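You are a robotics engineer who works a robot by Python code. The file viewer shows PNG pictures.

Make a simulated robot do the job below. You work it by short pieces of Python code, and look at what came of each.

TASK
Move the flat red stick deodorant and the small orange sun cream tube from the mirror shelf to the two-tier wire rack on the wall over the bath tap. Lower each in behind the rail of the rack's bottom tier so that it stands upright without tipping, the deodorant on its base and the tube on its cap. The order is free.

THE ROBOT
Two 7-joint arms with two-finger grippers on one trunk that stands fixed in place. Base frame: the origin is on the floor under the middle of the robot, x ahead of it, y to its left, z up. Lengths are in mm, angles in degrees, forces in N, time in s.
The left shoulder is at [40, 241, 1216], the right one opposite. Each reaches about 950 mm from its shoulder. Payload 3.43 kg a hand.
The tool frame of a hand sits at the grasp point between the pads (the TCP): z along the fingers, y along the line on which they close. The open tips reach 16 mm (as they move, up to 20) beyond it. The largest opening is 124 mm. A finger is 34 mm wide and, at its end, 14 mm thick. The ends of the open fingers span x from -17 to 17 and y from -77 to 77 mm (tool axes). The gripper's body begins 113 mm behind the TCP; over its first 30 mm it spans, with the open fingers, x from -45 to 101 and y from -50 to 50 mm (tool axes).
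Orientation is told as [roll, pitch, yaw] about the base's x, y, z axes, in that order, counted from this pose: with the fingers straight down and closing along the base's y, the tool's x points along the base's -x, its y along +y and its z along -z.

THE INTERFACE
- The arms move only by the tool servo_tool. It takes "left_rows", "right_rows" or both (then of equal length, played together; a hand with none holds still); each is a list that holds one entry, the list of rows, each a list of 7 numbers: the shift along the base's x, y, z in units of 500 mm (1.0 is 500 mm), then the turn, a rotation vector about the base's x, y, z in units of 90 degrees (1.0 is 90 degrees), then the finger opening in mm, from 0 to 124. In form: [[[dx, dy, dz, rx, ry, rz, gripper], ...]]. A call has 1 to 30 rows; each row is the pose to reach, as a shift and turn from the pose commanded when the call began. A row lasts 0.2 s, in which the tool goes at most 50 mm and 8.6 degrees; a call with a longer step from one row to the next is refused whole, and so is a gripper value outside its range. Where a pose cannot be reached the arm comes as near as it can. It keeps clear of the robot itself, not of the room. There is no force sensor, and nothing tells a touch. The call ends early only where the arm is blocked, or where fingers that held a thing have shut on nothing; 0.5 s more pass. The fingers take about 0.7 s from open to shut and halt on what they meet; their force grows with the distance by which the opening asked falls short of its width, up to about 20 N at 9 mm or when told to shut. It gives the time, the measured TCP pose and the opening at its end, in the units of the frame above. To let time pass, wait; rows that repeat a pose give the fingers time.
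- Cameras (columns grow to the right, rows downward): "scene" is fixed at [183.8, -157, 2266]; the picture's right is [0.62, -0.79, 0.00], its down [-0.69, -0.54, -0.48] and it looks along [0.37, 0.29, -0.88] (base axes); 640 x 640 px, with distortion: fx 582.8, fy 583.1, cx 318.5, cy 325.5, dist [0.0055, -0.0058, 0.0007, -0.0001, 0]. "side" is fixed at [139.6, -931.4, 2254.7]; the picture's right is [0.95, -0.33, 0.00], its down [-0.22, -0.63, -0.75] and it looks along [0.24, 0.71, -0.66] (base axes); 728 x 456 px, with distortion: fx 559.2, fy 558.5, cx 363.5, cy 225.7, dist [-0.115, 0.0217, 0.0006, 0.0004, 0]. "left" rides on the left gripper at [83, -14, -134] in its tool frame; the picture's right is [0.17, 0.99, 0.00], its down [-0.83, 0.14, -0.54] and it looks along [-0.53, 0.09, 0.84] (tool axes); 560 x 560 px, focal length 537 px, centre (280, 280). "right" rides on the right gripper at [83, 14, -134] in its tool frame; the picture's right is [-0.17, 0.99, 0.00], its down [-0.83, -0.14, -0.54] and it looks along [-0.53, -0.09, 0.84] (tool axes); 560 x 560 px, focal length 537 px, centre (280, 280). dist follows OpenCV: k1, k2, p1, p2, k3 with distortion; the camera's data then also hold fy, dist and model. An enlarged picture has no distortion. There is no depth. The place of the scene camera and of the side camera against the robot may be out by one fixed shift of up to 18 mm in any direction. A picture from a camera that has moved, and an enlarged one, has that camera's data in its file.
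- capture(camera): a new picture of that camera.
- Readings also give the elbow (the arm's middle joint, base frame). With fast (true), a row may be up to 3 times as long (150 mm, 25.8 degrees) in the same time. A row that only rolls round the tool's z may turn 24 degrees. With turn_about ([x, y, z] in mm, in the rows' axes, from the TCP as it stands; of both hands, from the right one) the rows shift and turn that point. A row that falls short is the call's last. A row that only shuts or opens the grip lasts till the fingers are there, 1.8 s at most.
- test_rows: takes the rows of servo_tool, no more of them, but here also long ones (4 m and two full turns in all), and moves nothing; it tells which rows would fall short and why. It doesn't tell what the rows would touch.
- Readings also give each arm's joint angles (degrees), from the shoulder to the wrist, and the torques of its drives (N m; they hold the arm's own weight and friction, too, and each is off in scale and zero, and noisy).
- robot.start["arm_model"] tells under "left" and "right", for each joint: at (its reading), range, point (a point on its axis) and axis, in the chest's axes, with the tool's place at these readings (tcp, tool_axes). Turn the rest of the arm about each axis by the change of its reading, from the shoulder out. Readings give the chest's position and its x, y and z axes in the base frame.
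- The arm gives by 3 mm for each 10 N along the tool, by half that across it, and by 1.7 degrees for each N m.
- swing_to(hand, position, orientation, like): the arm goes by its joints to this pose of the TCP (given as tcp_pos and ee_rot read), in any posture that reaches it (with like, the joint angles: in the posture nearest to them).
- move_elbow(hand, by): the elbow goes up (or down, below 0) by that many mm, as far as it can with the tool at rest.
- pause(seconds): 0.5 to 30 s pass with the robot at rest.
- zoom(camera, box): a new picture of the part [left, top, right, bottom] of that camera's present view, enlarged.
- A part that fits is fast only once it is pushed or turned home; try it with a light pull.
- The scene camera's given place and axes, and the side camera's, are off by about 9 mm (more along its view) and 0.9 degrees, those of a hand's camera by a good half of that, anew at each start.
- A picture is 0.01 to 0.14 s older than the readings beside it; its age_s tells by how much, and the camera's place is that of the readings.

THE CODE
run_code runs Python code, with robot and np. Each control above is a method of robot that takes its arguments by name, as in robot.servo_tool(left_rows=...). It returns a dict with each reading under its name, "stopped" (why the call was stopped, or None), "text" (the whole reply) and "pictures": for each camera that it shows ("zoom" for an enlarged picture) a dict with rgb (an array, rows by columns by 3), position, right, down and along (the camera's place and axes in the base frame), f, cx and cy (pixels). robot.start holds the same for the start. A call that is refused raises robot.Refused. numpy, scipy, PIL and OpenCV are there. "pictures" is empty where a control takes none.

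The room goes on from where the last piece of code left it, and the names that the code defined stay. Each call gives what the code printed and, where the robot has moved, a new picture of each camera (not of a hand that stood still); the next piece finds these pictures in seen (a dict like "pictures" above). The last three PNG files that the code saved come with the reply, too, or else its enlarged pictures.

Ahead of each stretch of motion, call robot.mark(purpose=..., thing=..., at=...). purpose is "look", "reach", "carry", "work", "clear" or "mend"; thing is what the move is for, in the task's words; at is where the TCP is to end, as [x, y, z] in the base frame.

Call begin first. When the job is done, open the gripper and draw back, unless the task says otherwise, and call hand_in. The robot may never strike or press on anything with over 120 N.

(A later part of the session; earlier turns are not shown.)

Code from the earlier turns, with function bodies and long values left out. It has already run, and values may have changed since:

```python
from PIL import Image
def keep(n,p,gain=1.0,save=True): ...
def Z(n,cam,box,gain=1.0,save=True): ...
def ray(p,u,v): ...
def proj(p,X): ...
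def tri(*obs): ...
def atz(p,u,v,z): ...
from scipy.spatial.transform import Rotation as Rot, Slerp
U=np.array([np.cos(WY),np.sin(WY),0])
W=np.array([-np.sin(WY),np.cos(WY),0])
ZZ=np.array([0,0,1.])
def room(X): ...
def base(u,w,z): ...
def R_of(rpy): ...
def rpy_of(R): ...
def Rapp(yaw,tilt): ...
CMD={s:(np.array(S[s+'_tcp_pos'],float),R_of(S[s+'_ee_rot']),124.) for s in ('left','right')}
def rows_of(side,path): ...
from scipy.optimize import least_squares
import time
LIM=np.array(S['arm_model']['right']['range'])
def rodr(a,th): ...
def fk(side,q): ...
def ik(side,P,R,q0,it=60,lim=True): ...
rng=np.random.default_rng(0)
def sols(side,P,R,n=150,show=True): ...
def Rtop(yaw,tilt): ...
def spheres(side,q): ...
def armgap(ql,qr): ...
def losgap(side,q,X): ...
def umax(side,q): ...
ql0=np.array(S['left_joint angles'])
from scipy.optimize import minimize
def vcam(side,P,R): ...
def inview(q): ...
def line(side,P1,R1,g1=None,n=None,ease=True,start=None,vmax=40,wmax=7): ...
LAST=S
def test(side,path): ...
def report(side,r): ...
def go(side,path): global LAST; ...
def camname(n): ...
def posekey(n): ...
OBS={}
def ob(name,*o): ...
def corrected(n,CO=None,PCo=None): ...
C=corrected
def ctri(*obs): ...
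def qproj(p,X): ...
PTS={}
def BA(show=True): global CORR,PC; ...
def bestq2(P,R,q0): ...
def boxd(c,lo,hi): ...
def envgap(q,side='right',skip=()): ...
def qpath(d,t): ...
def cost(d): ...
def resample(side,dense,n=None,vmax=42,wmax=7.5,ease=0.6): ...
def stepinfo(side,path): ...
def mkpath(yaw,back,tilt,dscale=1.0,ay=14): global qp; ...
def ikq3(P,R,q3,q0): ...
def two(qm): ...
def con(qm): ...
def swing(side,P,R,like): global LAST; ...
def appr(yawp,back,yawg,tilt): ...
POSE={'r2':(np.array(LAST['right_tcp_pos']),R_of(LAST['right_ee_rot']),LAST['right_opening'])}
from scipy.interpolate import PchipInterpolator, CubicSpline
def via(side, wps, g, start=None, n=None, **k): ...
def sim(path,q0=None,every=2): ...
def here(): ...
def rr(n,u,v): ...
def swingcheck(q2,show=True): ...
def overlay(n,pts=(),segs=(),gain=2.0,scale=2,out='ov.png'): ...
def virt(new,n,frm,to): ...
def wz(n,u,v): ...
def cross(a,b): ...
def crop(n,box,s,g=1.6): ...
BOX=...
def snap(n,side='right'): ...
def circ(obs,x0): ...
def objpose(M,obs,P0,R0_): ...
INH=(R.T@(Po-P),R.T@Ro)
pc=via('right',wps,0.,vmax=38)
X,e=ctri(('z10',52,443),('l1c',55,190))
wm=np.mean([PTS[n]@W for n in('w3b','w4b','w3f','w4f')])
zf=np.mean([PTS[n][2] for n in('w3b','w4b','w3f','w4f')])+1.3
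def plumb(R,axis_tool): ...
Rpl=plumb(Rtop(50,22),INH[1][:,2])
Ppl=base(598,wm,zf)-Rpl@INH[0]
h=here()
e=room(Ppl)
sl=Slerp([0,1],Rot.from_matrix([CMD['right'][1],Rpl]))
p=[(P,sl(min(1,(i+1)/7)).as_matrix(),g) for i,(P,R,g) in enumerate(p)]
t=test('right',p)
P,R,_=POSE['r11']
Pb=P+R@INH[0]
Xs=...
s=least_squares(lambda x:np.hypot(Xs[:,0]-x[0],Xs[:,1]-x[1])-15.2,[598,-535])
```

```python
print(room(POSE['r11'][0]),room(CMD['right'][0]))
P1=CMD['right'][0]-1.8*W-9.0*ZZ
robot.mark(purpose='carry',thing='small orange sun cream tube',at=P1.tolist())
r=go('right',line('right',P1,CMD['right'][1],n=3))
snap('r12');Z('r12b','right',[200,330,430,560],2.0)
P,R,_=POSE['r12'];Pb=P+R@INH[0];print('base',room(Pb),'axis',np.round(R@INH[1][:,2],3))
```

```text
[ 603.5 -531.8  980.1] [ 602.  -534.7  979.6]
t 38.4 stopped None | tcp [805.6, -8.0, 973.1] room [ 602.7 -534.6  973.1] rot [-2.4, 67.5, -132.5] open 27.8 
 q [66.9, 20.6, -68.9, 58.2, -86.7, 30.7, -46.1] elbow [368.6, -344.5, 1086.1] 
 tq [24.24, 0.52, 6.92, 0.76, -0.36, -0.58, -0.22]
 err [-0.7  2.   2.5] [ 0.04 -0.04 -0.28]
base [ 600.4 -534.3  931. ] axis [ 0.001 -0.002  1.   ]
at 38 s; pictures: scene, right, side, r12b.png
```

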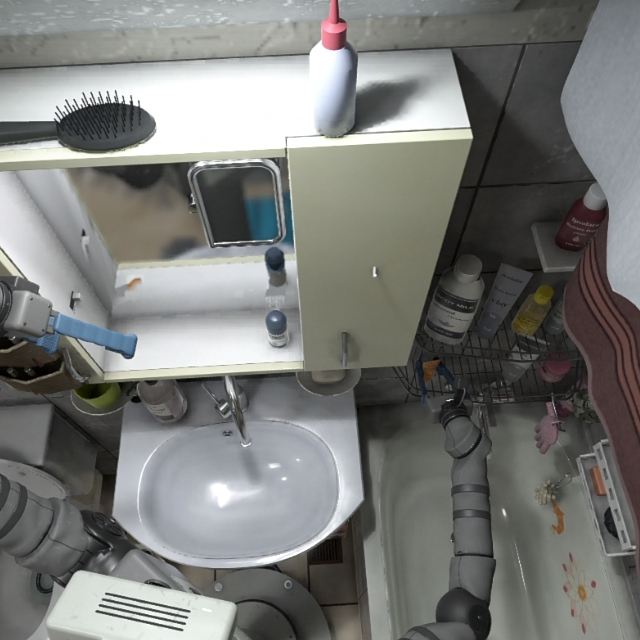

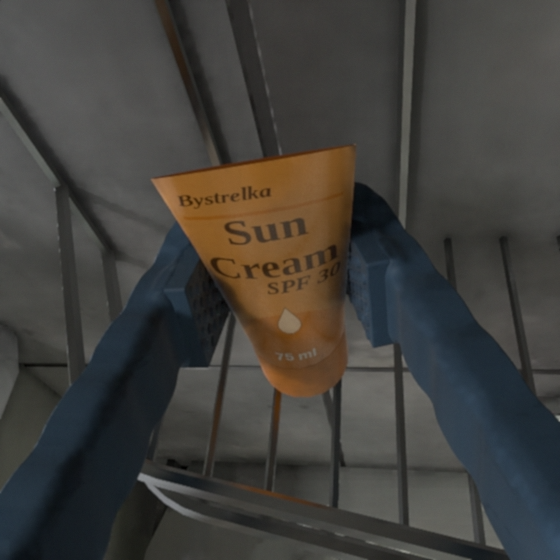

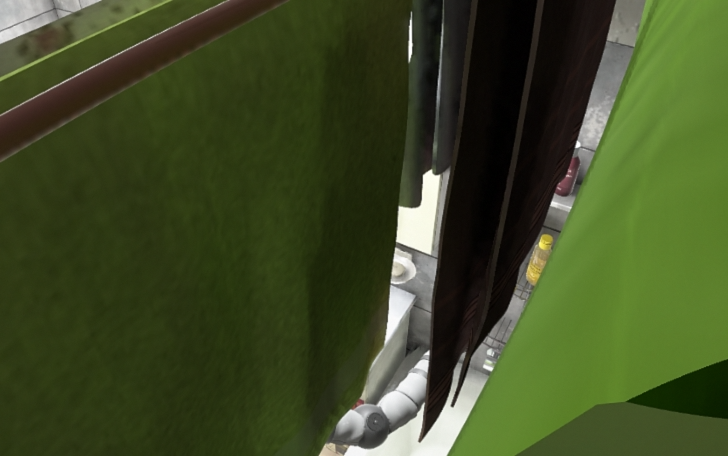

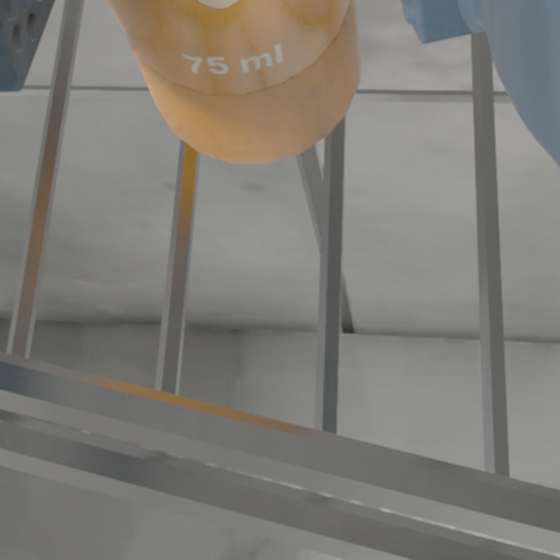

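```python
Pm_=np.array(LAST['right_tcp_pos'])-0.7*ZZ;Rc=CMD['right'][1]
robot.mark(purpose='clear',thing='small orange sun cream tube',at=base(480,-555,1040).tolist())
r=go('right',[(Pm_,Rc,0.),(Pm_,Rc,32.),(Pm_,Rc,38.),(Pm_,Rc,48.),(Pm_,Rc,62.)])
```

```text
t 40.5 stopped None | tcp [805.7, -7.6, 972.7] room [ 603.1 -534.3  972.7] rot [-2.4, 67.5, -132.5] open 61.8 
 q [66.8, 20.7, -69.1, 58.3, -86.9, 30.4, -45.8] elbow [368.6, -344.5, 1086.1] 
 tq [26.21, -0.63, 8.15, 2.31, 0.14, -0.73, -0.17]
 err [0.1 0.4 0.3] [ 0.04 -0.04 -0.28]
at 41 s; pictures: scene, right, side
```

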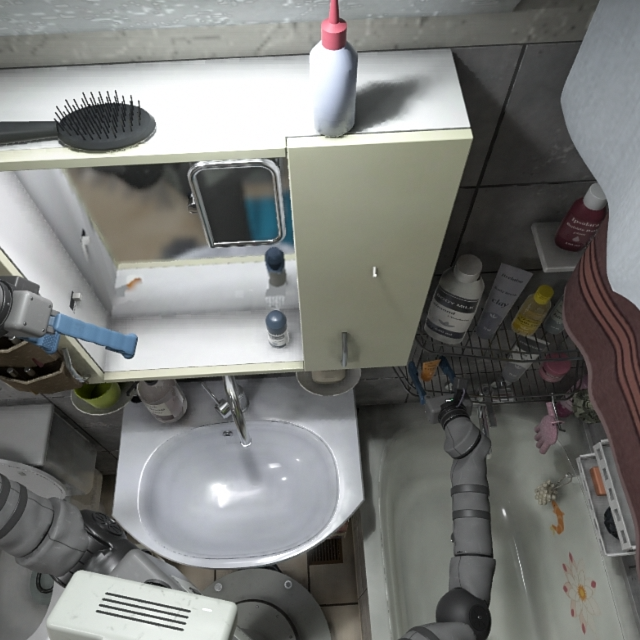

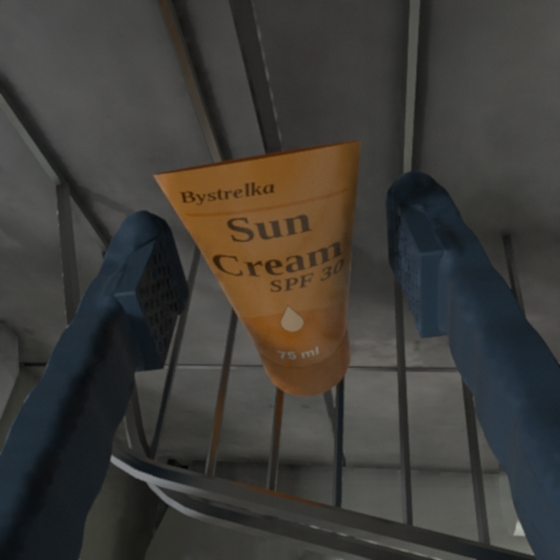

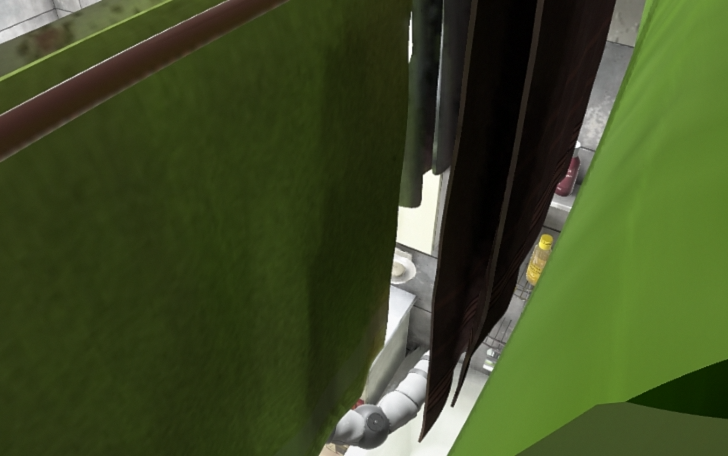

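```python
snap('r13')
Z('z16','scene',[465,250,555,340],1.8);Z('z17','scene',[490,315,580,405],1.8)
ob('75clay',('r0d',26,514),('z2',277,258));ob('75cond',('r0c',317,172),('r0e',436,20));ob('condL',('r0c',374,503),('r0e',491,333));ob('condR',('r0c',217,525),('r0e',343,351))
BA(False)
for n in('75clay','75cond','condL','condR'):print(n,room(PTS[n]))
for z in (1340,1360,1380,1400):
    A_,B_=atz(C('z2'),325,67,z),atz(C('z2'),417,99,z);print(z,room((A_+B_)/2),room(B_-A_))
print('clay base',room(atz(C('z2'),277,268,1177)),'cond base',room(atz(C('z2'),351,393,929)))
for z in (1100,1120,1140):
    A_,B_=atz(C('z2'),378,275,z),atz(C('z2'),467,302,z);print(z,room((A_+B_)/2),room(B_-A_));A_,B_=atz(C('r0c'),374,503,z),atz(C('r0c'),217,525,z);print('   ',room((A_+B_)/2),room(B_-A_))
```

```text
{'scene': [10.6, -5.03, -16.55, -0.17, -0.52, 0.45], 'side': [-0.0, -0.0, -0.0, -0.0, 0.0, -0.0], 'left': [-2.72, 4.23, 7.68, -0.31, -0.06, 0.04], 'right': [-2.35, 0.63, 8.9, 0.11, 0.34, -0.59]}
75clay [ 578.8 -608.5 1216.2]
75cond [ 577.4 -738.6  962.9]
condL [ 599.9 -708.9 1137.3]
condR [ 578.9 -774.4 1127.6]
1340 [ 641.4 -653.5 1340. ] [-28.7 -55.2   0. ]
1360 [ 628.5 -644.9 1360. ] [-28.1 -54.    0. ]
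1380 [ 615.5 -636.3 1380. ] [-27.5 -53.    0. ]
1400 [ 602.6 -627.8 1400. ] [-26.9 -51.8   0. ]
clay base [ 590.  -620.7 1177. ] cond base [ 590.9 -744.9  929. ]
1100 [ 604.7 -755.7 1100. ] [-27.2 -63.6   0. ]
    [ 620.5 -775.1 1100. ] [-31.2 -59.5   0. ]
1120 [ 595.  -747.1 1120. ] [-26.7 -62.4   0. ]
    [ 601.3 -754.3 1120. ] [-30.  -57.2   0. ]
1140 [ 585.3 -738.6 1140. ] [-26.3 -61.4   0. ]
    [ 582.1 -733.3 1140. ] [-28.8 -54.9   0. ]
at 41 s; pictures: z16.png, z17.png
```

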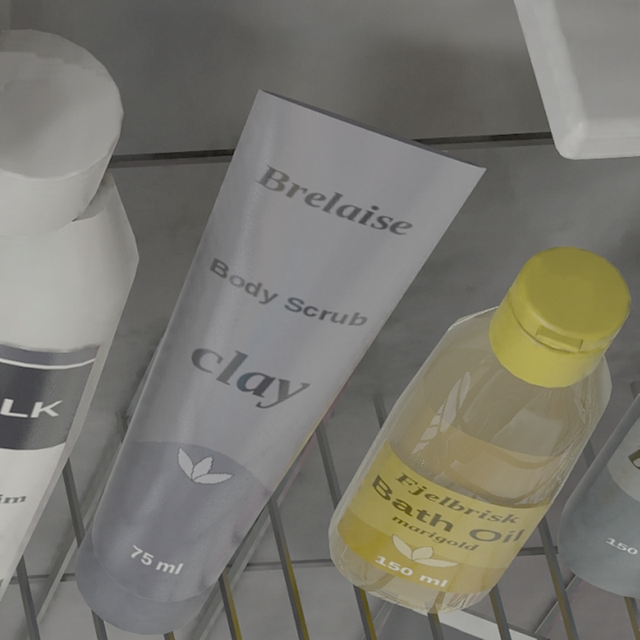

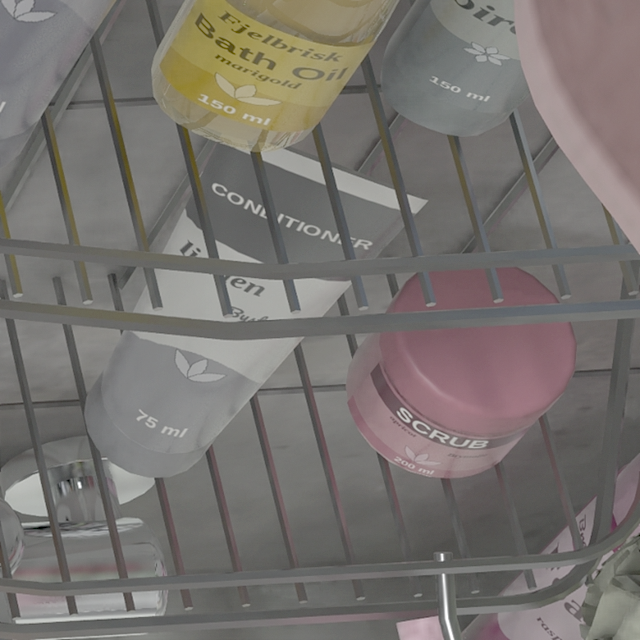

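```python
def rz(a): return Rot.from_euler('z',a,degrees=True).as_matrix()
# clay frame: origin cap bottom, z along the tube, x = inward label normal, y = crimp
Rclay=rz(13.5);Pclay=base(594,-620,1176)
Rs=Rtop(38,10);Ps=Pclay+56*ZZ+5*Rs[:,2]
SIDE=(Rclay.T@(Ps-Pclay),Rclay.T@Rs)
def clayframe(Pmid,yaw,roll=0,pitch=0,mid=135):
    z=np.array([np.cos(np.radians(yaw))*np.cos(np.radians(pitch)),np.sin(np.radians(yaw))*np.cos(np.radians(pitch)),np.sin(np.radians(pitch))]);x=np.cross(z,ZZ);x/=np.linalg.norm(x);R=np.c_[x,np.cross(z,x),z]@rz(roll)
    return Pmid-mid*z,R
LG=np.c_[[0,0,1.],[-1,0,0.],[0,-1.,0]];print(np.linalg.det(LG))
def spheres2(side,q,op):
    a,r=spheres(side,q);P,R,_,_=fk(side,q);k=len(a)-8
    for s in(-1,1):
        for d in(0,35,70,100): a[k]=P+R@np.array([0,s*((op/2+7)*(1-d/110)+42*d/110),-d]);r[k]=18;k+=1
    return a,r
def gap2(ql,qr,ol=50,orr=40):
    a,ra=spheres2('left',ql,ol);b,rb=spheres2('right',qr,orr);D=np.linalg.norm(a[:,None]-b[None],axis=2)-ra[:,None]-rb[None];return round(D.min()),round(D[:-8,:-8].min())
for Pmid,yaw,roll,y2 in [([355,170,1350],150,0,110),([355,170,1350],150,-12,110),([350,180,1310],150,-12,110),([360,160,1330],160,-12,115)]:
    Pmid=np.array(Pmid,float);Pc,Rc=clayframe(Pmid,yaw,roll)
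    ql,e1=ik('left',Pmid,Rc@LG,ql0);qr,e2=ik('right',Pc+Rc@SIDE[0],Rc@SIDE[1],[100,30,-70,125,-120,55,110]);
    print(room(Pmid),'L',np.round(ql),round(e1,3),'elbow',room(fk('left',ql)[2][3]),'R',np.round(qr),round(e2,3),np.round(fk('right',qr)[2][5]),gap2(ql,qr),envgap(qr))
    Pc,Rc=clayframe(Pmid,y2,0);ql2,e1=ik('left',Pmid,Rc@LG,ql)
    for sgn in(1,-1):
        qa,e2=ik('right',Pc+Rc@[0,0,22.],Rc@rz(90*sgn),[95,20,-65,100,-90,55,0]);print('    axial L',np.round(ql2),'R',np.round(qa),round(e2,3),room(fk('right',qa)[2][5]),gap2(ql2,qa),envgap(qa))
```

```text
1.0
[ 379.5 -104.6 1350. ] L [-66. 137.  44. 135.   8. 164.  48.] 0.111 elbow [ 544.   154.8 1310.5] R [ 138.   25.  -94.  122. -121.   52.  -32.] 0.0 [ 280.  -35. 1448.] (41, 111) (np.float64(66.51798038587434), 'cab')
    axial L [-66. 137.  44. 135.   8. 164.  88.] R [ 84.  36. -59. 108. -40.  54. 115.] 0.0 [ 251.2 -438.9 1350. ] (87, 178) (np.float64(68.69437115492512), 'handle')
    axial L [-66. 137.  44. 135.   8. 164.  88.] R [ 72.  28. -43. 108. -62.  64. -54.] 0.0 [ 251.1 -438.8 1350. ] (87, 178) (np.float64(68.70097640995132), 'handle')
[ 379.5 -104.6 1350. ] L [-66. 138.  41. 129.   6. 158.  55.] 0.0 elbow [ 544.2  153.6 1309.6] R [ 142.   26. -103.  130. -149.   47.   -1.] 0.0 [ 272.  -49. 1401.] (40, 116) (np.float64(73.21177533930813), 'cab')
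    axial L [-66. 137.  44. 135.   8. 164.  88.] R [ 84.  36. -59. 108. -40.  54. 115.] 0.0 [ 251.2 -438.9 1350. ] (87, 178) (np.float64(68.69437115492512), 'handle')
    axial L [-66. 137.  44. 135.   8. 164.  88.] R [ 72.  28. -43. 108. -62.  64. -54.] 0.0 [ 251.1 -438.8 1350. ] (87, 178) (np.float64(68.70097640995132), 'handle')
[ 382.2  -93.8 1310. ] L [-66. 137.  34. 130.  -4. 164.  49.] 0.063 elbow [ 545.4  162.6 1305.1] R [ 142.   22. -107.  133. -161.   51.    9.] 0.0 [ 267.  -39. 1361.] (41, 114) (np.float64(78.02786921200264), 'cab')
    axial L [-66. 134.  38. 136.   3. 164.  89.] R [ 79.  36. -60. 111. -42.  52. 113.] 0.0 [ 253.9 -428.  1310. ] (96, 185) (np.float64(71.41827560625156), 'handle')
    axial L [-66. 134.  38. 136.   3. 164.  89.] R [ 68.  29. -45. 111. -63.  61. -56.] 0.0 [ 253.9 -428.  1310. ] (96, 185) (np.float64(71.4122956476495), 'handle')
[ 376.7 -115.4 1330. ] L [-66. 140.  37. 129.   1. 164.  38.] 0.022 elbow [ 543.   138.  1312.5] R [ 135.   30. -104.  128. -152.   32.   -3.] 0.0 [ 316.  -70. 1381.] (41, 115) (np.float64(65.21560063589425), 'cab')
    axial L [-66. 139.  42. 134.   7. 164.  83.] R [ 83.  35. -62. 102. -38.  63. 104.] 0.0 [ 278.  -459.6 1330. ] (91, 182) (np.float64(56.2224999869277), 'handle')
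    axial L [-66. 139.  42. 134.   7. 164.  83.] R [ 71.  27. -43. 102. -59.  72. -64.] 0.0 [ 278.  -459.6 1330. ] (91, 182) (np.float64(56.22443914329355), 'handle')
at 41 s; pictures: none, as the robot has not moved
```

```python
for z in (1450,1500,1550,1600):print(z,atz(C('sc7'),76,570,z),atz(C('sc7'),237,602,z))
BOX['basket']=([480,180,1100],[650,480,1500])
def headgap(side,q):
    a,r=spheres(side,q);return min((boxd(a[2:],np.array([-100,-125,1380]),np.array([85,125,1600]))-r[2:]).min(),(boxd(a[3:],np.array([-150,-170,800]),np.array([130,170,1330]))-r[3:]).min())
def envgap2(side,q,op):
    a,ra=spheres2(side,q,op);c=np.c_[a@U,a@W,a[:,2]]
    return min((boxd(c,np.array(lo),np.array(hi))-ra).min() for k,(lo,hi) in BOX.items())
def rx(a): return Rot.from_euler('x',a,degrees=True).as_matrix()
def clay_from_left(ql,ang,mid,flip):
    P,R,_,_=fk('left',ql);Rc=R@(rz(180*flip)@rx(ang)@LG).T;return P-Rc@[0,0,mid]-5*R[:,2],Rc
def perr(q,P,R):
    p,r,_,_=fk('right',q);return np.r_[(p-P)/300,Rot.from_matrix(r@R.T).as_rotvec()]
def bodygap(ql,qr):
    a,ra=spheres2('left',ql,50);b,rb=spheres2('right',qr,50);D=np.linalg.norm(a[:,None]-b[None],axis=2)-ra[:,None]-rb[None];return min(D[:-8].min(),D[:,:-8].min())
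qlnow=np.array(LAST['left_joint angles']);qmid=np.array([95,35,-72,120,-120,55,0.])
def solveHO(flip,sgn,x0,mid=125):
    def un(x): return x[:7],x[7:14],x[14:21],x[21]
    def cost(x):
        ql,qs,qa,ang=un(x);w=np.array([1,1,1,.5,.2,.3,.05]);return (np.sum((ql-qlnow)**2*np.array([1,1,1,1,.5,.5,.1]))+np.sum(w*(qs-qmid)**2)+np.sum(w*(qa-qmid)**2))/3000
    def eq(x):
        ql,qs,qa,ang=un(x);Pc,Rc=clay_from_left(ql,ang,mid,flip);return np.r_[perr(qs,Pc+Rc@SIDE[0],Rc@SIDE[1]),perr(qa,Pc+Rc@[0,0,22.],Rc@rz(90*sgn))]
    def ine(x):
        ql,qs,qa,ang=un(x);Pc,Rc=clay_from_left(ql,ang,mid,flip)
        return np.array([475-umax('left',ql),headgap('left',ql)-40,headgap('right',qs)-60,headgap('right',qa)-60,envgap2('right',qs,50)-40,envgap2('right',qa,50)-40,bodygap(ql,qs)-40,bodygap(ql,qa)-40,455-(Pc+235*Rc[:,2])@U,(Pc+80*Rc[:,2])@U-300,(Pc+235*Rc[:,2])[0]-170,qs[5]-20,qa[5]-20])/100
    s=minimize(lambda y:cost(y*30),x0/30,bounds=[((a+8)/30,(b-8)/30) if i!=1 else (0,144/30) for i,(a,b) in enumerate(list(LIM)*3)]+[(-50/30,50/30)],constraints=[{'type':'eq','fun':lambda y:eq(y*30)},{'type':'ineq','fun':lambda y:ine(y*30)}],method='SLSQP',options=dict(maxiter=80))
    ql,qs,qa,ang=un(s.x*30);Pc,Rc=clay_from_left(ql,ang,mid,flip)
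    print(flip,sgn,s.success,round(s.fun,2),'ang',round(ang),'L',np.round(ql),room(fk('left',ql)[0]),'S',np.round(qs),'A',np.round(qa),'cap',room(Pc),'dir',room(Rc[:,2]*100));return s.x*30
HO={}
t0=time.time()
for flip in(0,1):
    for sgn in(1,-1): HO[flip,sgn]=solveHO(flip,sgn,np.r_[0,140,45,85,-86,145,130,138,25,-94,122,-121,52,-32,95,30,-65,108,-60,54,100*sgn,0.]);print(time.time()-t0)
```

```text
1450 [  46.9  144.  1450. ] [ 150.2  -50.4 1450. ]
1500 [  55.4  125.3 1500. ] [ 152.4  -57.4 1500. ]
1550 [  63.8  106.6 1550. ] [ 154.7  -64.5 1550. ]
1600 [  72.3   87.9 1600. ] [ 156.9  -71.5 1600. ]
0 1 False 36.91 ang -50 L [162.  57. -78. 127.  38. -92. 164.] [ 300.8   83.9 1810.7] S [ 114.  -15.  -59.   60.   42.  113. -157.] A [  72.  -15.  -53.  111.   89.   68. -164.] cap [ 279.3  176.5 1723.8] dir [ 15.9 -73.6  65.8]
3.8798105716705322
0 -1 False 30.91 ang -50 L [162.  34. -75.  73. -93. 156. 164.] [ 222.3  -14.5 1592.9] S [ -19.   14.   43.  136. -156.   20. -164.] A [ 111.   -4.   22.   48.  -90.  140. -164.] cap [ 265.4  -39.7 1711.7] dir [-33.8  21.9 -91.5]
5.651830196380615
1 1 False 5.54 ang 50 L [  -1.  144.   90.   98. -114.  127.  158.] [ 309.1  -61.6 1606.2] S [ 131.   30.  -71.  123. -156.   55.   -9.] A [118.  -8. -33.  25. -70. 140.  31.] cap [ 357.4 -171.8 1620.9] dir [-41.4  90.5 -10. ]
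11.804707050323486
1 -1 False 6.7 ang -7 L [ -23.  144.   96.  104. -122.  152.  164.] [ 353.3  -83.1 1457.7] S [ 140.   29.  -86.  130. -156.   63.  -34.] A [ 123.   -3.  -68.   23.  -84.  156. -154.] cap [ 379.4 -183.1 1529.2] dir [-22.9  81.  -53.9]
17.8596408367157
at 41 s; pictures: none, as the robot has not moved
```

```python
RH=rz(27)
def headgap(side,q):
    a,r=spheres(side,q);return min((boxd(a[2:]@RH,np.array([-100,-145,1380]),np.array([112,70,1640]))-r[2:]).min(),(boxd(a[3:],np.array([-150,-170,800]),np.array([130,170,1330]))-r[3:]).min())
HG=np.c_[[0,-1.,0],[-1.,0,0],[0,0,-1.]];print(np.linalg.det(HG))
def clay_hang(ql,flip,mid=215):
    P,R,_,_=fk('left',ql);Rc=R@HG@rz(180*flip);return P-Rc@[0,0,mid],Rc
def rightok(ql,P,R,seeds):
    best=None
    for s in seeds:
        q,e=ik('right',P,R,s,it=30)
        if e>1e-3 or q[5]<15: continue
        m=min(headgap('right',q)-25,envgap2('right',q,50),bodygap(ql,q),3*np.min(np.minimum(q-LIM[:,0],LIM[:,1]-q)))
        if best is None or m>best[0]: best=(m,q)
    return best
res=[];t0=time.time()
while time.time()-t0<40:
    ql=rng.uniform([-30,130,35,55,-140,100,0],[30,144,100,115,-60,160,165]);P,R,_,_=fk('left',ql)
    if R[2,2]>-0.88 or umax('left',ql)>480 or headgap('left',ql)<35: continue
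    Pc,Rc=clay_hang(ql,1)
    if not(300<Pc@U<440): continue
    As=[rightok(ql,Pc+Rc@[0,0,22.],Rc@rz(90*s),[[80,20,-60,115,q5,110,0] for q5 in(-100,0,100)]) for s in(1,-1)]
    As=[(a_[0],a_[1],s) for a_,s in zip(As,(1,-1)) if a_]
    if not As: continue
    A_=max(As,key=lambda x:x[0])
    if A_[0]<20: continue
    S_=rightok(ql,Pc+Rc@SIDE[0],Rc@SIDE[1],[[105,20,-65,115,-110,55,10]])
    if S_: res.append((min(A_[0],S_[0]),ql,S_,A_,Pc,Rc))
res.sort(key=lambda x:-x[0]);print(len(res))
for m,ql,S_,A_,Pc,Rc in res[:10]: print(round(m),'L',np.round(ql),room(fk('left',ql)[0]),'cap',room(Pc),'n yaw',round(np.degrees(np.arctan2(Rc[1,0],Rc[0,0]))),'\n    S',round(S_[0]),np.round(S_[1]),'A',round(A_[0]),np.round(A_[1]),A_[2])
```

```text
1.0
61
56 L [-17. 143.  87.  67. -99. 156. 163.] [ 346.8  -45.3 1581.8] cap [ 325.1 -145.  1392.5] n yaw 76 
    S 56 [117.  18. -60.  93. -73.  84. -40.] A 89 [ 86.  18. -89. 114.  54.  74.  56.] 1
39 L [ -9. 141.  77.  74. -93. 151. 151.] [ 346.3  -26.4 1561.7] cap [ 342.6 -118.2 1367.3] n yaw 65 
    S 41 [116.  21. -61. 109. -87.  66. -17.] A 39 [ 84.  10. -92. 106.  46.  82.  40.] 1
37 L [-18. 142.  83.  78. -90. 139. 149.] [ 364.3  -82.9 1532.6] cap [ 363.5 -175.6 1338.7] n yaw 53 
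    S 37 [ 113.   28.  -64.  118. -104.   62.   -2.] A 71 [ 86.  13. -97.  99.  38.  95.  29.] 1
33 L [ -6. 143.  55.  84. -72. 139. 161.] [ 359.6  -49.3 1476.2] cap [ 323.4  -96.  1269.5] n yaw 75 
    S 56 [ 98.  22. -61. 118. -84.  59. -12.] A 33 [  76.    4. -105.  111.   44.  101.   24.] 1
25 L [-18. 142.  74.  83. -91. 154. 150.] [ 355.  -54. 1476.] cap [ 323.4  -85.7 1265.7] n yaw 67 
    S 40 [  98.   23.  -61.  126. -101.   54.   10.] A 25 [  70.    2. -101.  109.   41.  100.   16.] 1
24 L [ -25.  144.   98.   76. -112.  153.  140.] [ 369.1  -82.5 1551.4] cap [ 390.5 -179.4 1360.7] n yaw 52 
    S 44 [ 113.   27.  -65.  117. -109.   58.   -2.] A 24 [ 87.   8. -95.  88.  32. 100.  31.] 1
23 L [  5. 138.  48.  85. -65. 134. 150.] [ 357.8   -6.5 1507.8] cap [ 324.8  -91.4 1313.1] n yaw 63 
    S 23 [114.  19. -63. 116. -93.  66.  -2.] A 47 [  83.    9. -101.  114.   52.   87.   23.] 1
23 L [-16. 133.  83.  88. -95. 156. 158.] [ 346.9    0.8 1491.9] cap [ 323.8  -62.5 1287.7] n yaw 69 
    S 30 [106.  18. -62. 120. -96.  58.   2.] A 23 [  77.    1. -102.  109.   45.   94.   22.] 1
22 L [-20. 143.  87.  74. -87. 143. 157.] [ 330.7  -79.4 1551.8] cap [ 302.1 -172.1 1359.9] n yaw 56 
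    S 22 [118.  30. -61. 115. -88.  71. -10.] A 74 [ 54.  17. -62. 119.  34.  46.  62.] 1
22 L [  6. 142.  47.  77. -71. 141. 158.] [ 360.6    4.1 1544.5] cap [ 342.2  -86.7 1350.5] n yaw 78 
    S 56 [113.  14. -61. 100. -77.  73. -30.] A 22 [ 82.   7. -93. 109.  50.  79.  48.] 1
at 41 s; pictures: none, as the robot has not moved
```

```python
BOX['toptier']=([530,-900,1170],[650,-445,1218]);BOX['towel']=([-120,-720,1435],[500,-660,2200])
Rc=CMD['right'][1];P0=CMD['right'][0]
Pa=P0-Rc[:,2]*75+8*ZZ
pa=line('right',Pa,Rc,n=4)
robot.mark(purpose='clear',thing='small orange sun cream tube',at=Pa.tolist())
r=go('right',pa);snap('r14')
Pp=Ps-Rs[:,2]*95
h=here();wps=[(*h,50,22),(480,-558,1040,48,21),(455,-585,1150,42,15),(470,-607,1232,38,10),(*room(Pp),38,10)]
p=via('right',wps,56.,vmax=36);stepinfo('right',p);sim(p,every=3);t=test('right',p)
if 'every row' in t['text'] and not r['stopped']:
    robot.mark(purpose='mend',thing='flat red stick deodorant (borrow the long grey tube to reach it)',at=Ps.tolist())
    r=go('right',p);snap('r15');Image.fromarray(np.hstack([crop('r14',(0,0,560,560),1,1.8),crop('r15',(0,0,560,560),1,1.8)])).save('two.png')
```

```text
t 41.8 stopped None | tcp [760.9, -59.5, 1009.4] room [ 535.2 -544.1 1009.4] rot [-2.2, 67.4, -132.4] open 61.8 
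 q [68.5, 34.2, -72.2, 76.8, -93.1, 29.6, -31.4] elbow [339.9, -422.3, 1107.2] 
 tq [23.7, 1.42, 9.6, 1.66, 0.07, -0.81, -0.18]
 err [-0.5  1.9  0.3] [-0.09 -0.03 -0.36]
rows 11 max step 35.2 3.0
0 [ 527.6 -546.9 1010.9] [ 68.  36. -72.  78. -93.  29. -32.] 0.0 env 68 toptier arm 447 [ 336. -430. 1107.]
3 [ 467.2 -566.5 1071.5] [  71.   47.  -72.   92. -101.   28.  -16.] 0.0 env 92 toptier arm 457 [ 299. -490. 1136.]
6 [ 456.1 -590.7 1173. ] [  76.   50.  -68.   96. -111.   29.   -2.] 0.0 env 52 toptier arm 459 [ 292. -504. 1166.]
9 [ 495.3 -613.7 1245.7] [  83.   43.  -67.   86. -111.   32.   -2.] 0.0 env 20 toptier arm 452 [ 325. -472. 1192.]
10 [ 505.5 -615.4 1247.6] [  83.   42.  -67.   84. -110.   32.   -4.] 0.0 env 14 toptier arm 451 [ 332. -463. 1194.]
TEST: every row is in reach
t 44.5 stopped None | tcp [784.4, -132.8, 1247.6] room [ 504.9 -614.8 1247.6] rot [0.4, 79.6, -141.5] open 55.9 
 q [84.0, 41.9, -68.2, 84.1, -109.8, 32.0, -3.3] elbow [330.9, -466.4, 1195.3] 
 tq [24.13, -0.32, 9.93, -0.04, -0.32, -1.15, -0.12]
 err [-0.8  0.   0. ] [-0.3   0.27  0.11]
at 45 s; pictures: scene, right, side, two.png
```

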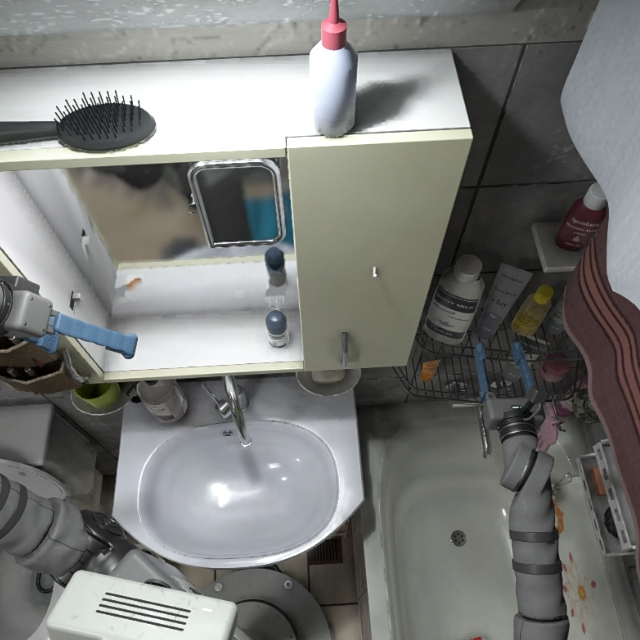

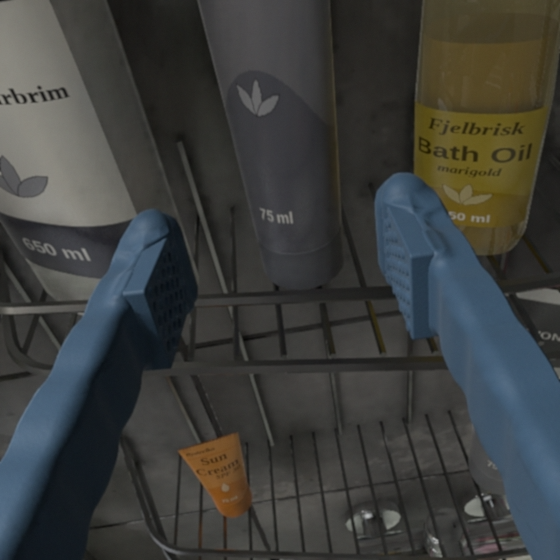

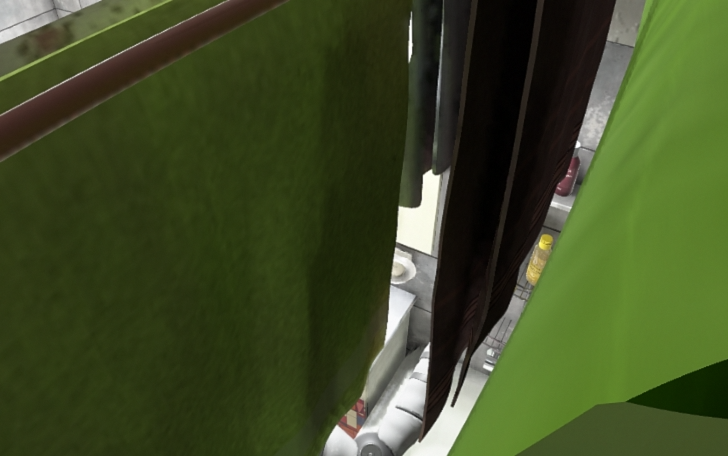

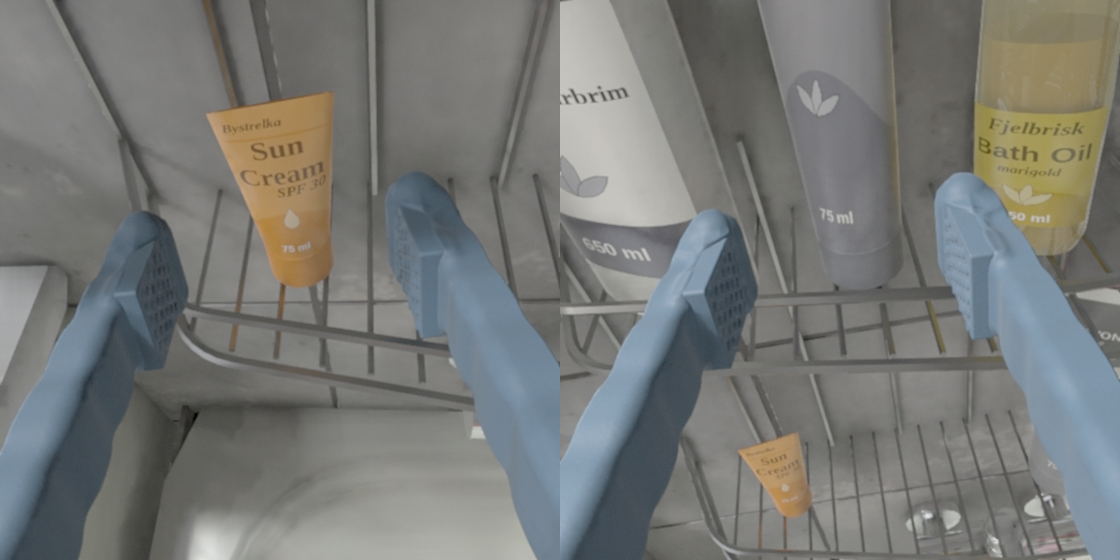

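```python
Z('r15a','right',[220,180,420,380],2.2)
ob('75clay',('r15',276,217));ob('clayleaf',('r15',257,116),('z16',194,483),('r0a',340,553));ob('650',('r15',56,250),('r0d',285,380))
BA(False)
for n in('75clay','clayleaf','650','t5f'):print(n,room(PTS[n]),[round(float(np.linalg.norm(qproj(C(a_),PTS[n])-uv)),1) for a_,uv in OBS[n].items()])
print('rail',[room(atz(C('r15'),*uv,1214)) for uv in[(220,299),(360,294)]],'rim',[room(atz(C('r15'),*uv,1174)) for uv in[(220,367),(360,364)]])
print('milk right edge',[room(atz(C('r15'),160,180,z)) for z in(1210,1225,1240)],'oil left edge',[room(atz(C('r15'),414,160,z)) for z in(1210,1225,1240)])
```

```text
{'scene': [12.39, -5.62, -17.78, -0.19, -0.6, 0.44], 'side': [0.0, 0.0, -0.0, 0.0, -0.0, -0.0], 'left': [-2.71, 4.59, 7.01, -0.3, -0.06, 0.04], 'right': [-2.57, 0.11, 8.73, 0.07, 0.35, -0.58]}
75clay [ 582.6 -611.6 1212.6] [0.9, 3.0, 1.0]
clayleaf [ 578.1 -612.7 1262.1] [2.4, 0.5, 16.8]
650 [ 573.2 -520.6 1221. ] [1.1, 0.6]
t5f [ 545.4 -567.6 1171.6] [1.0, 1.3]
rail [array([ 536.2, -588.1, 1214. ]), array([ 527.1, -637.9, 1214. ])] rim [array([ 537.7, -578.9, 1174. ]), array([ 527.8, -636.1, 1174. ])]
milk right edge [array([ 634.4, -555.8, 1210. ]), array([ 608.3, -562.7, 1225. ]), array([ 582.2, -569.6, 1240. ])] oil left edge [array([ 612.1, -679.3, 1210. ]), array([ 588.5, -672.8, 1225. ]), array([ 564.8, -666.3, 1240. ])]
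at 45 s; pictures: r15a.png
```

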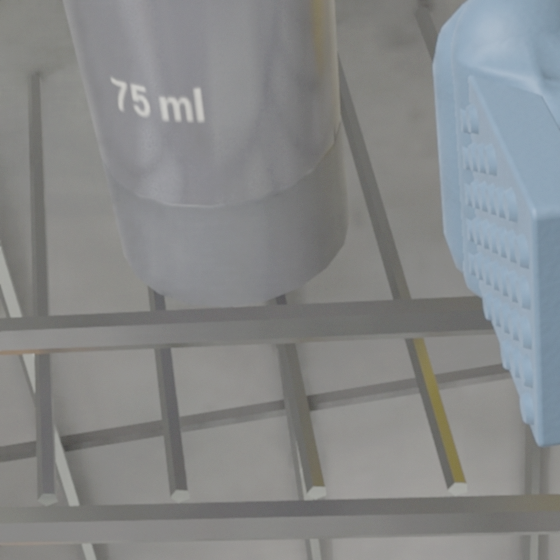

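```python
del OBS['clayleaf']['r0a']
for n,a_,b_ in [('t6f',(47,500),(511,199)),('t7f',(180,496),(568,205)),('t8f',(316,493),(626,210))]: ob(n,('r15a',*a_),('z3',*b_))
BA(False)
for n in('75clay','clayleaf','t6f','t7f','t8f'):print(n,room(PTS[n]),[round(float(np.linalg.norm(qproj(C(a_),PTS[n])-uv)),1) for a_,uv in OBS[n].items()])
for z in (1172,1175,1178):
    Xs=np.array([room(atz(C('r15a'),*uv,z)) for uv in [(130,265),(150,287),(185,303),(230,307),(280,294),(315,274),(340,245)]])
    s=least_squares(lambda x:np.hypot(Xs[:,0]-x[0],Xs[:,1]-x[1])-x[2],[598,-620,19]);print(z,np.round(s.x,1))
```

```text
{'scene': [10.63, -4.16, -16.49, -0.13, -0.52, 0.48], 'side': [0.0, 0.0, -0.0, -0.0, -0.0, 0.0], 'left': [-2.52, 4.15, 7.85, -0.31, -0.08, 0.06], 'right': [-2.3, 0.62, 9.23, 0.12, 0.34, -0.57]}
75clay [ 582.7 -611.9 1212.1] [1.1, 3.8, 1.3]
clayleaf [ 578.4 -612.7 1260.4] [0.1, 0.1]
t6f [ 541.2 -586.4 1173.1] [0.2, 0.5]
t7f [ 537.7 -606.5 1173.3] [0.0, 0.1]
t8f [ 534.  -626.4 1173.7] [0.5, 1.4]
1172 [ 596.9 -621.    19.6]
1175 [ 593.6 -621.    19.3]
1178 [ 590.  -620.9   18.9]
at 45 s; pictures: none, as the robot has not moved
```

```python
Pclay=base(594,-621,1175);Ps=Pclay+58*ZZ+6*Rs[:,2]
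p=line('right',Ps,Rs,n=6);t=test('right',p)
if 'every row' in t['text']:
    robot.mark(purpose='mend',thing='flat red stick deodorant (borrow the long grey tube to reach it)',at=Ps.tolist())
    r=go('right',p);snap('r16')
    if not r['stopped'] and np.linalg.norm(np.array(r['right_tcp_pos'])-Ps)<3:
        r=go('right',[(Ps,Rs,0.)]);snap('r17')
        r=go('right',line('right',Ps+6*ZZ,Rs,n=2));snap('r18')
        Image.fromarray(np.hstack([crop(n,(100,0,480,560),1,1.8) for n in('r16','r17','r18')])).save('two.png');Z('z18','scene',[465,250,555,340],1.8)
```

```text
TEST: every row is in reach
t 46.2 stopped None | tcp [860.1, -74.9, 1231.4] room [ 600.  -620.8 1231.4] rot [0.7, 79.6, -141.4] open 55.9 
 q [84.7, 25.7, -67.4, 61.5, -100.8, 30.2, -18.7] elbow [381.2, -375.2, 1196.1] 
 tq [27.49, -1.11, 8.21, 0.96, -0.22, -1.07, -0.11]
 err [-0.3  0.4 -0.6] [-0.35  0.24 -0.09]
t 47.4 stopped None | tcp [860.4, -74.7, 1231.4] room [ 600.3 -620.8 1231.4] rot [1.0, 79.7, -141.1] open 34.8 
 q [84.7, 25.6, -67.4, 61.5, -101.0, 30.1, -18.6] elbow [381.2, -375.2, 1196.1] 
 tq [27.13, -0.06, 8.4, 0.99, -0.08, -1.05, -0.15]
 err [ 0.   0.6 -0.6] [-0.32  0.13 -0.08]
t 48.3 stopped None | tcp [860.3, -76.9, 1238.2] room [ 598.8 -622.4 1238.2] rot [0.8, 79.7, -141.3] open 34.8 
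 q [85.3, 25.5, -67.4, 61.2, -100.8, 30.7, -18.8] elbow [381.2, -371.8, 1198.9] 
 tq [28.06, -1.1, 8.98, 1.0, -0.09, -1.13, -0.19]
 err [-0.1 -1.6  0.2] [-0.3   0.15 -0.09]
at 48 s; pictures: scene, right, side, two.png, z18.png
```

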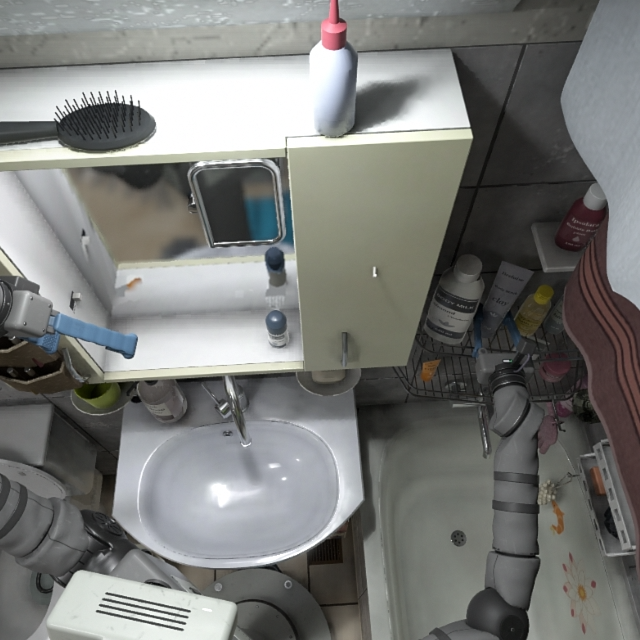

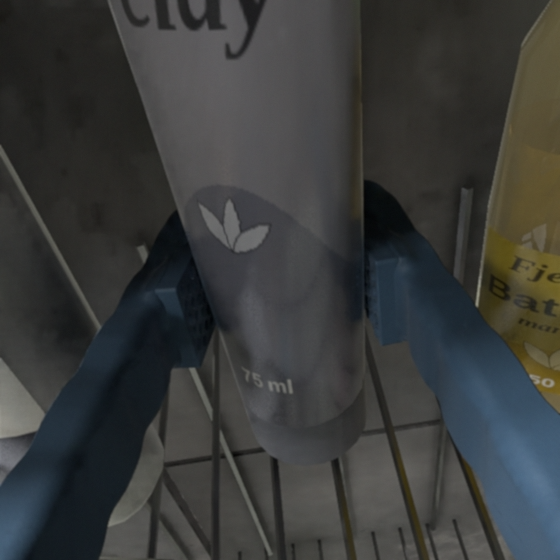

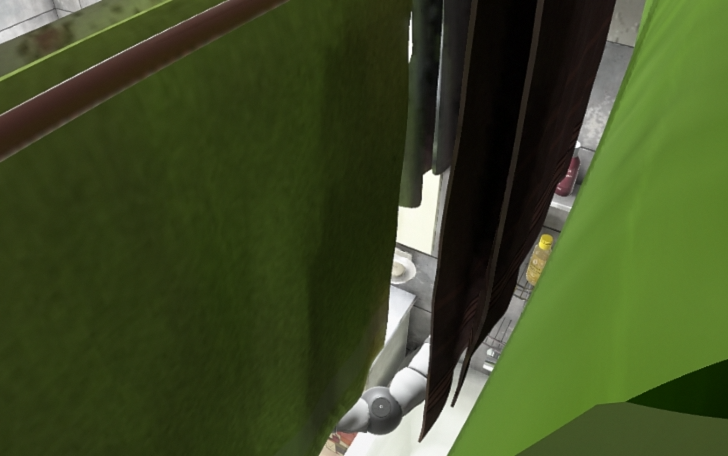

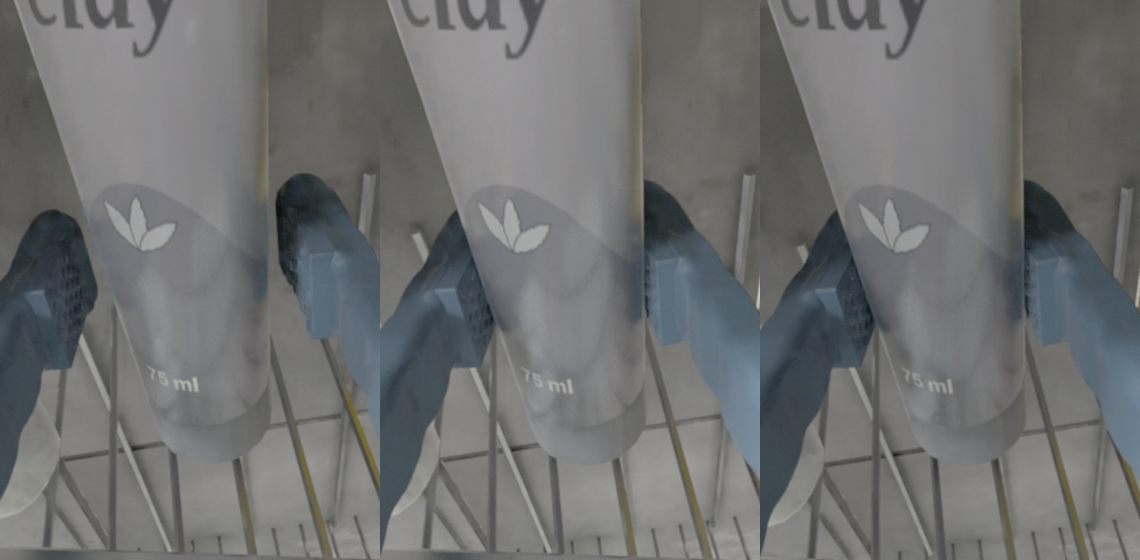

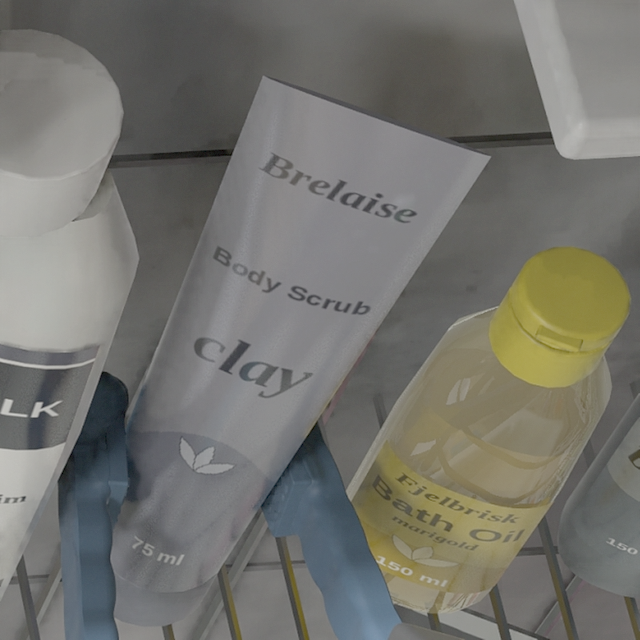

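```python
zt=least_squares(lambda z:((atz(C('z16'),259,90,z[0])+atz(C('z16'),485,169,z[0]))/2-Pclay)[:2],[1410.],diff_step=1e-2).x[0]
A_,B_=atz(C('z16'),259,90,zt),atz(C('z16'),485,169,zt);d=A_-B_;print(zt,room((A_+B_)/2),np.linalg.norm(d),np.degrees(np.arctan2(d[1],d[0]))-90)
Rclay=rz(np.degrees(np.arctan2(d[1],d[0]))-90);CL=zt-1175;CW=np.linalg.norm(d)
P,R,_=POSE['r17'];SIDE=(Rclay.T@(P-Pclay),Rclay.T@R);SIDE0=SIDE;print(SIDE[0])
def evalHO(ql,seedA,seedS):
    P,R,_,_=fk('left',ql);Pc,Rc=clay_hang(ql,1,CL-22)
    A_=rightok(ql,Pc+Rc@[0,0,38.],Rc@rz(90),[seedA]);A2=rightok(ql,Pc+Rc@[0,0,-45.],Rc@rz(90),[seedA]);S_=rightok(ql,Pc+Rc@SIDE[0],Rc@SIDE[1],[seedS])
    S2=rightok(ql,Pc+Rc@SIDE[0]-70*(Rc@SIDE[1])[:,2],Rc@SIDE[1],[seedS])
    if not(A_ and S_ and A2 and S2): return -1e9,None
    m=min(A_[0],A2[0],S_[0],S2[0],520-umax('left',ql),headgap('left',ql),50)
    tilt=np.degrees(np.arccos(Rc[2,2]))
    return m-0.8*max(0,tilt-10)-0.1*np.linalg.norm(ql-qlnow),(m,tilt,A_[1],S_[1],Pc,Rc)
lo=np.array([-40,125,30,50,-150,100,0]);hi=np.array([30,143,100,115,-50,158,163])
best=np.array([-6,143,55,84,-72,139,161.]);sa=[76,4,-105,111,44,101,24];ss=[98,22,-61,118,-84,59,-12];bs,bi=evalHO(best,sa,ss);t0=time.time()
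while time.time()-t0<30:
    c=np.clip(best+rng.normal(0,rng.choice([1,2,5]),7),lo,hi);s_,i_=evalHO(c,sa,ss)
    if s_>bs: best,bs,bi=c,s_,i_;sa,ss=bi[2],bi[3]
print(np.round(best),room(fk('left',best)[0]),'elbow',room(fk('left',best)[2][3]),'m',round(bi[0]),'tilt',round(bi[1]),'A',np.round(bi[2]),'S',np.round(bi[3]),room(bi[4]),room(bi[5][:,2]*100),room(bi[5][:,0]*100))
```

```text
1414.1499335630606 [ 593.7 -621.5 1414.1] 57.67815877782507 13.433913055799806
[ 4.16098893  4.26243078 59.36608087]
[ -9. 143.  67.  81. -76. 140. 163.] [ 338.4  -59.3 1508.8] elbow [ 365.1  264.7 1519.3] m 50 tilt 19 A [  84.   10. -103.  115.   48.   98.   25.] S [105.  25. -59. 117. -84.  63. -13.] [ 312.6 -124.7 1303.3] [11.9 30.1 94.6] [ 84.3  47.2 -25.6]
at 48 s; pictures: none, as the robot has not moved
```

```python
QLH=best.copy();QA=bi[2];QS=bi[3];PLH,RLH=fk('left',QLH)[:2];PcH,RcH=bi[4],bi[5]
print([round(umax('left',qlnow+(QLH-qlnow)*t)) for t in np.linspace(0,1,6)])
from scipy.spatial.transform import RotationSpline
def viaP(side,poses,g,**k):
    poses=[CMD[side][:2]]+list(poses);Pn=np.array([p[0] for p in poses]);Rn=Rot.from_matrix([p[1] for p in poses])
    ds=np.maximum(np.linalg.norm(np.diff(Pn,axis=0),axis=1),2*np.degrees((Rn[1:]*Rn[:-1].inv()).magnitude()))**0.8;s=np.r_[0,np.cumsum(ds)]
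    Q=Rn.as_quat()
    for i in range(1,len(Q)):
        if Q[i]@Q[i-1]<0:Q[i]*=-1
    Bm=np.c_[U,W,ZZ];f=PchipInterpolator(s,np.c_[Pn@Bm,Q])
    return resample(side,[(Bm@x[:3],Rot.from_quat(x[3:]).as_matrix(),g) for x in f(np.linspace(0,s[-1],201)[1:])],**k)
PS,RS=PcH+RcH@SIDE[0],RcH@SIDE[1];PS0=PS-RcH[:,2]*70
p=viaP('right',[(base(598,-621,1275),Rs),(base(560,-616,1292),Rs),(base(480,-580,1294),Rtop(40,10)),(base(385,-440,1290),Rtop(48,12)),(PS0,RS)],0.,vmax=32);stepinfo('right',p)
qlnow=QLH;sim(p,every=3)
for P,R,g in p[::3]: print(room(P+R@SIDE[1].T@(np.array([0,0,CL])-SIDE[0])),end=' ')
robot.mark(purpose='mend',thing='flat red stick deodorant (regrip the borrowed grey tube by its cap end)',at=PLH.tolist())
r=swing('left',PLH,RLH,QLH);qlnow=np.array(r['left_joint angles'])
t=test('right',p)
if 'every row' in t['text']:
    robot.mark(purpose='mend',thing='flat red stick deodorant (regrip the borrowed grey tube by its cap end)',at=PS.tolist())
    r=go('right',p);snap('r19');snap('l2','left')
```

```text
[452, 453, 452, 450, 448, 445]
rows 24 max step 30.5 6.0
0 [ 599.8 -621.3 1247.1] [  86.   25.  -67.   61. -100.   31.  -19.] 0.0 env 7 toptier arm 431 [ 383. -372. 1203.]
3 [ 551.  -614.  1292.5] [  90.   34.  -69.   73. -105.   35.   -9.] 0.0 env 18 towel arm 439 [ 362. -419. 1225.]
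6 [ 470.4 -572.3 1293.9] [  88.   47.  -68.   94. -112.   36.    3.] 0.0 env 50 towel arm 417 [ 313. -487. 1220.]
9 [ 414.3 -500.7 1291.3] [  88.   54.  -67.  111. -118.   39.   14.] 0.0 env 67 cab arm 375 [ 278. -521. 1219.]
12 [ 376.5 -417.6 1290. ] [  89.   57.  -66.  124. -121.   44.   20.] 0.0 env 89 handle arm 315 [ 265. -531. 1225.]
15 [ 347.9 -330.7 1290.1] [  92.   55.  -65.  131. -113.   46.   16.] 0.0 env 108 handle arm 255 [ 272. -525. 1238.]
18 [ 326.7 -241.8 1290.4] [  96.   49.  -65.  132. -100.   49.    5.] 0.0 env 84 handle arm 184 [ 300. -498. 1256.]
21 [ 314.4 -151.3 1291.1] [ 99.  37. -64. 128. -88.  54.  -9.] 0.0 env 116 cab arm 105 [ 344. -438. 1278.]
23 [ 312.6 -122.4 1291.4] [100.  32. -64. 125. -85.  56. -14.] 0.0 env 121 shelf arm 81 [ 358. -411. 1285.]
[ 593.1 -623.4 1426.8] [ 544.3 -616.  1472.2] [ 463.9 -574.7 1473.7] [ 410.7 -503.6 1471.1] [ 378.2 -419.2 1469.9] [ 357.5 -324.3 1469.6] [ 343.8 -220.  1468.1] [ 334.8 -109.3 1464.8] t 49.8 stopped None | tcp [293.8, 177.5, 1509.0] room [ 338.2  -58.8 1509. ] rot [-15.0, -11.4, -16.6] open 123.9 
 q [-6.1, 144.3, 61.2, 81.0, -72.5, 137.9, 161.2] elbow [84.4, 431.8, 1523.9] 
 tq [7.67, 5.69, 5.46, -5.41, 0.21, -0.2, -0.01]
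 err [-0.5  0.3  0.2] [ 0.14 -0.03  0.11]
TEST: every row is in reach
t 55.0 stopped None | tcp [316.9, 112.1, 1291.3] room [ 312.7 -123.3 1291.3] rot [9.2, 60.8, -75.1] open 33.8 
 q [99.5, 31.7, -63.7, 125.2, -85.9, 57.1, -13.1] elbow [361.6, -407.3, 1286.0] 
 tq [17.1, -1.55, 8.76, -3.6, -0.23, -1.1, -0.23]
 err [ 0.7 -0.6 -0.1] [-0.12 -0.2  -0.23]
at 55 s; pictures: scene, right, left, side
```

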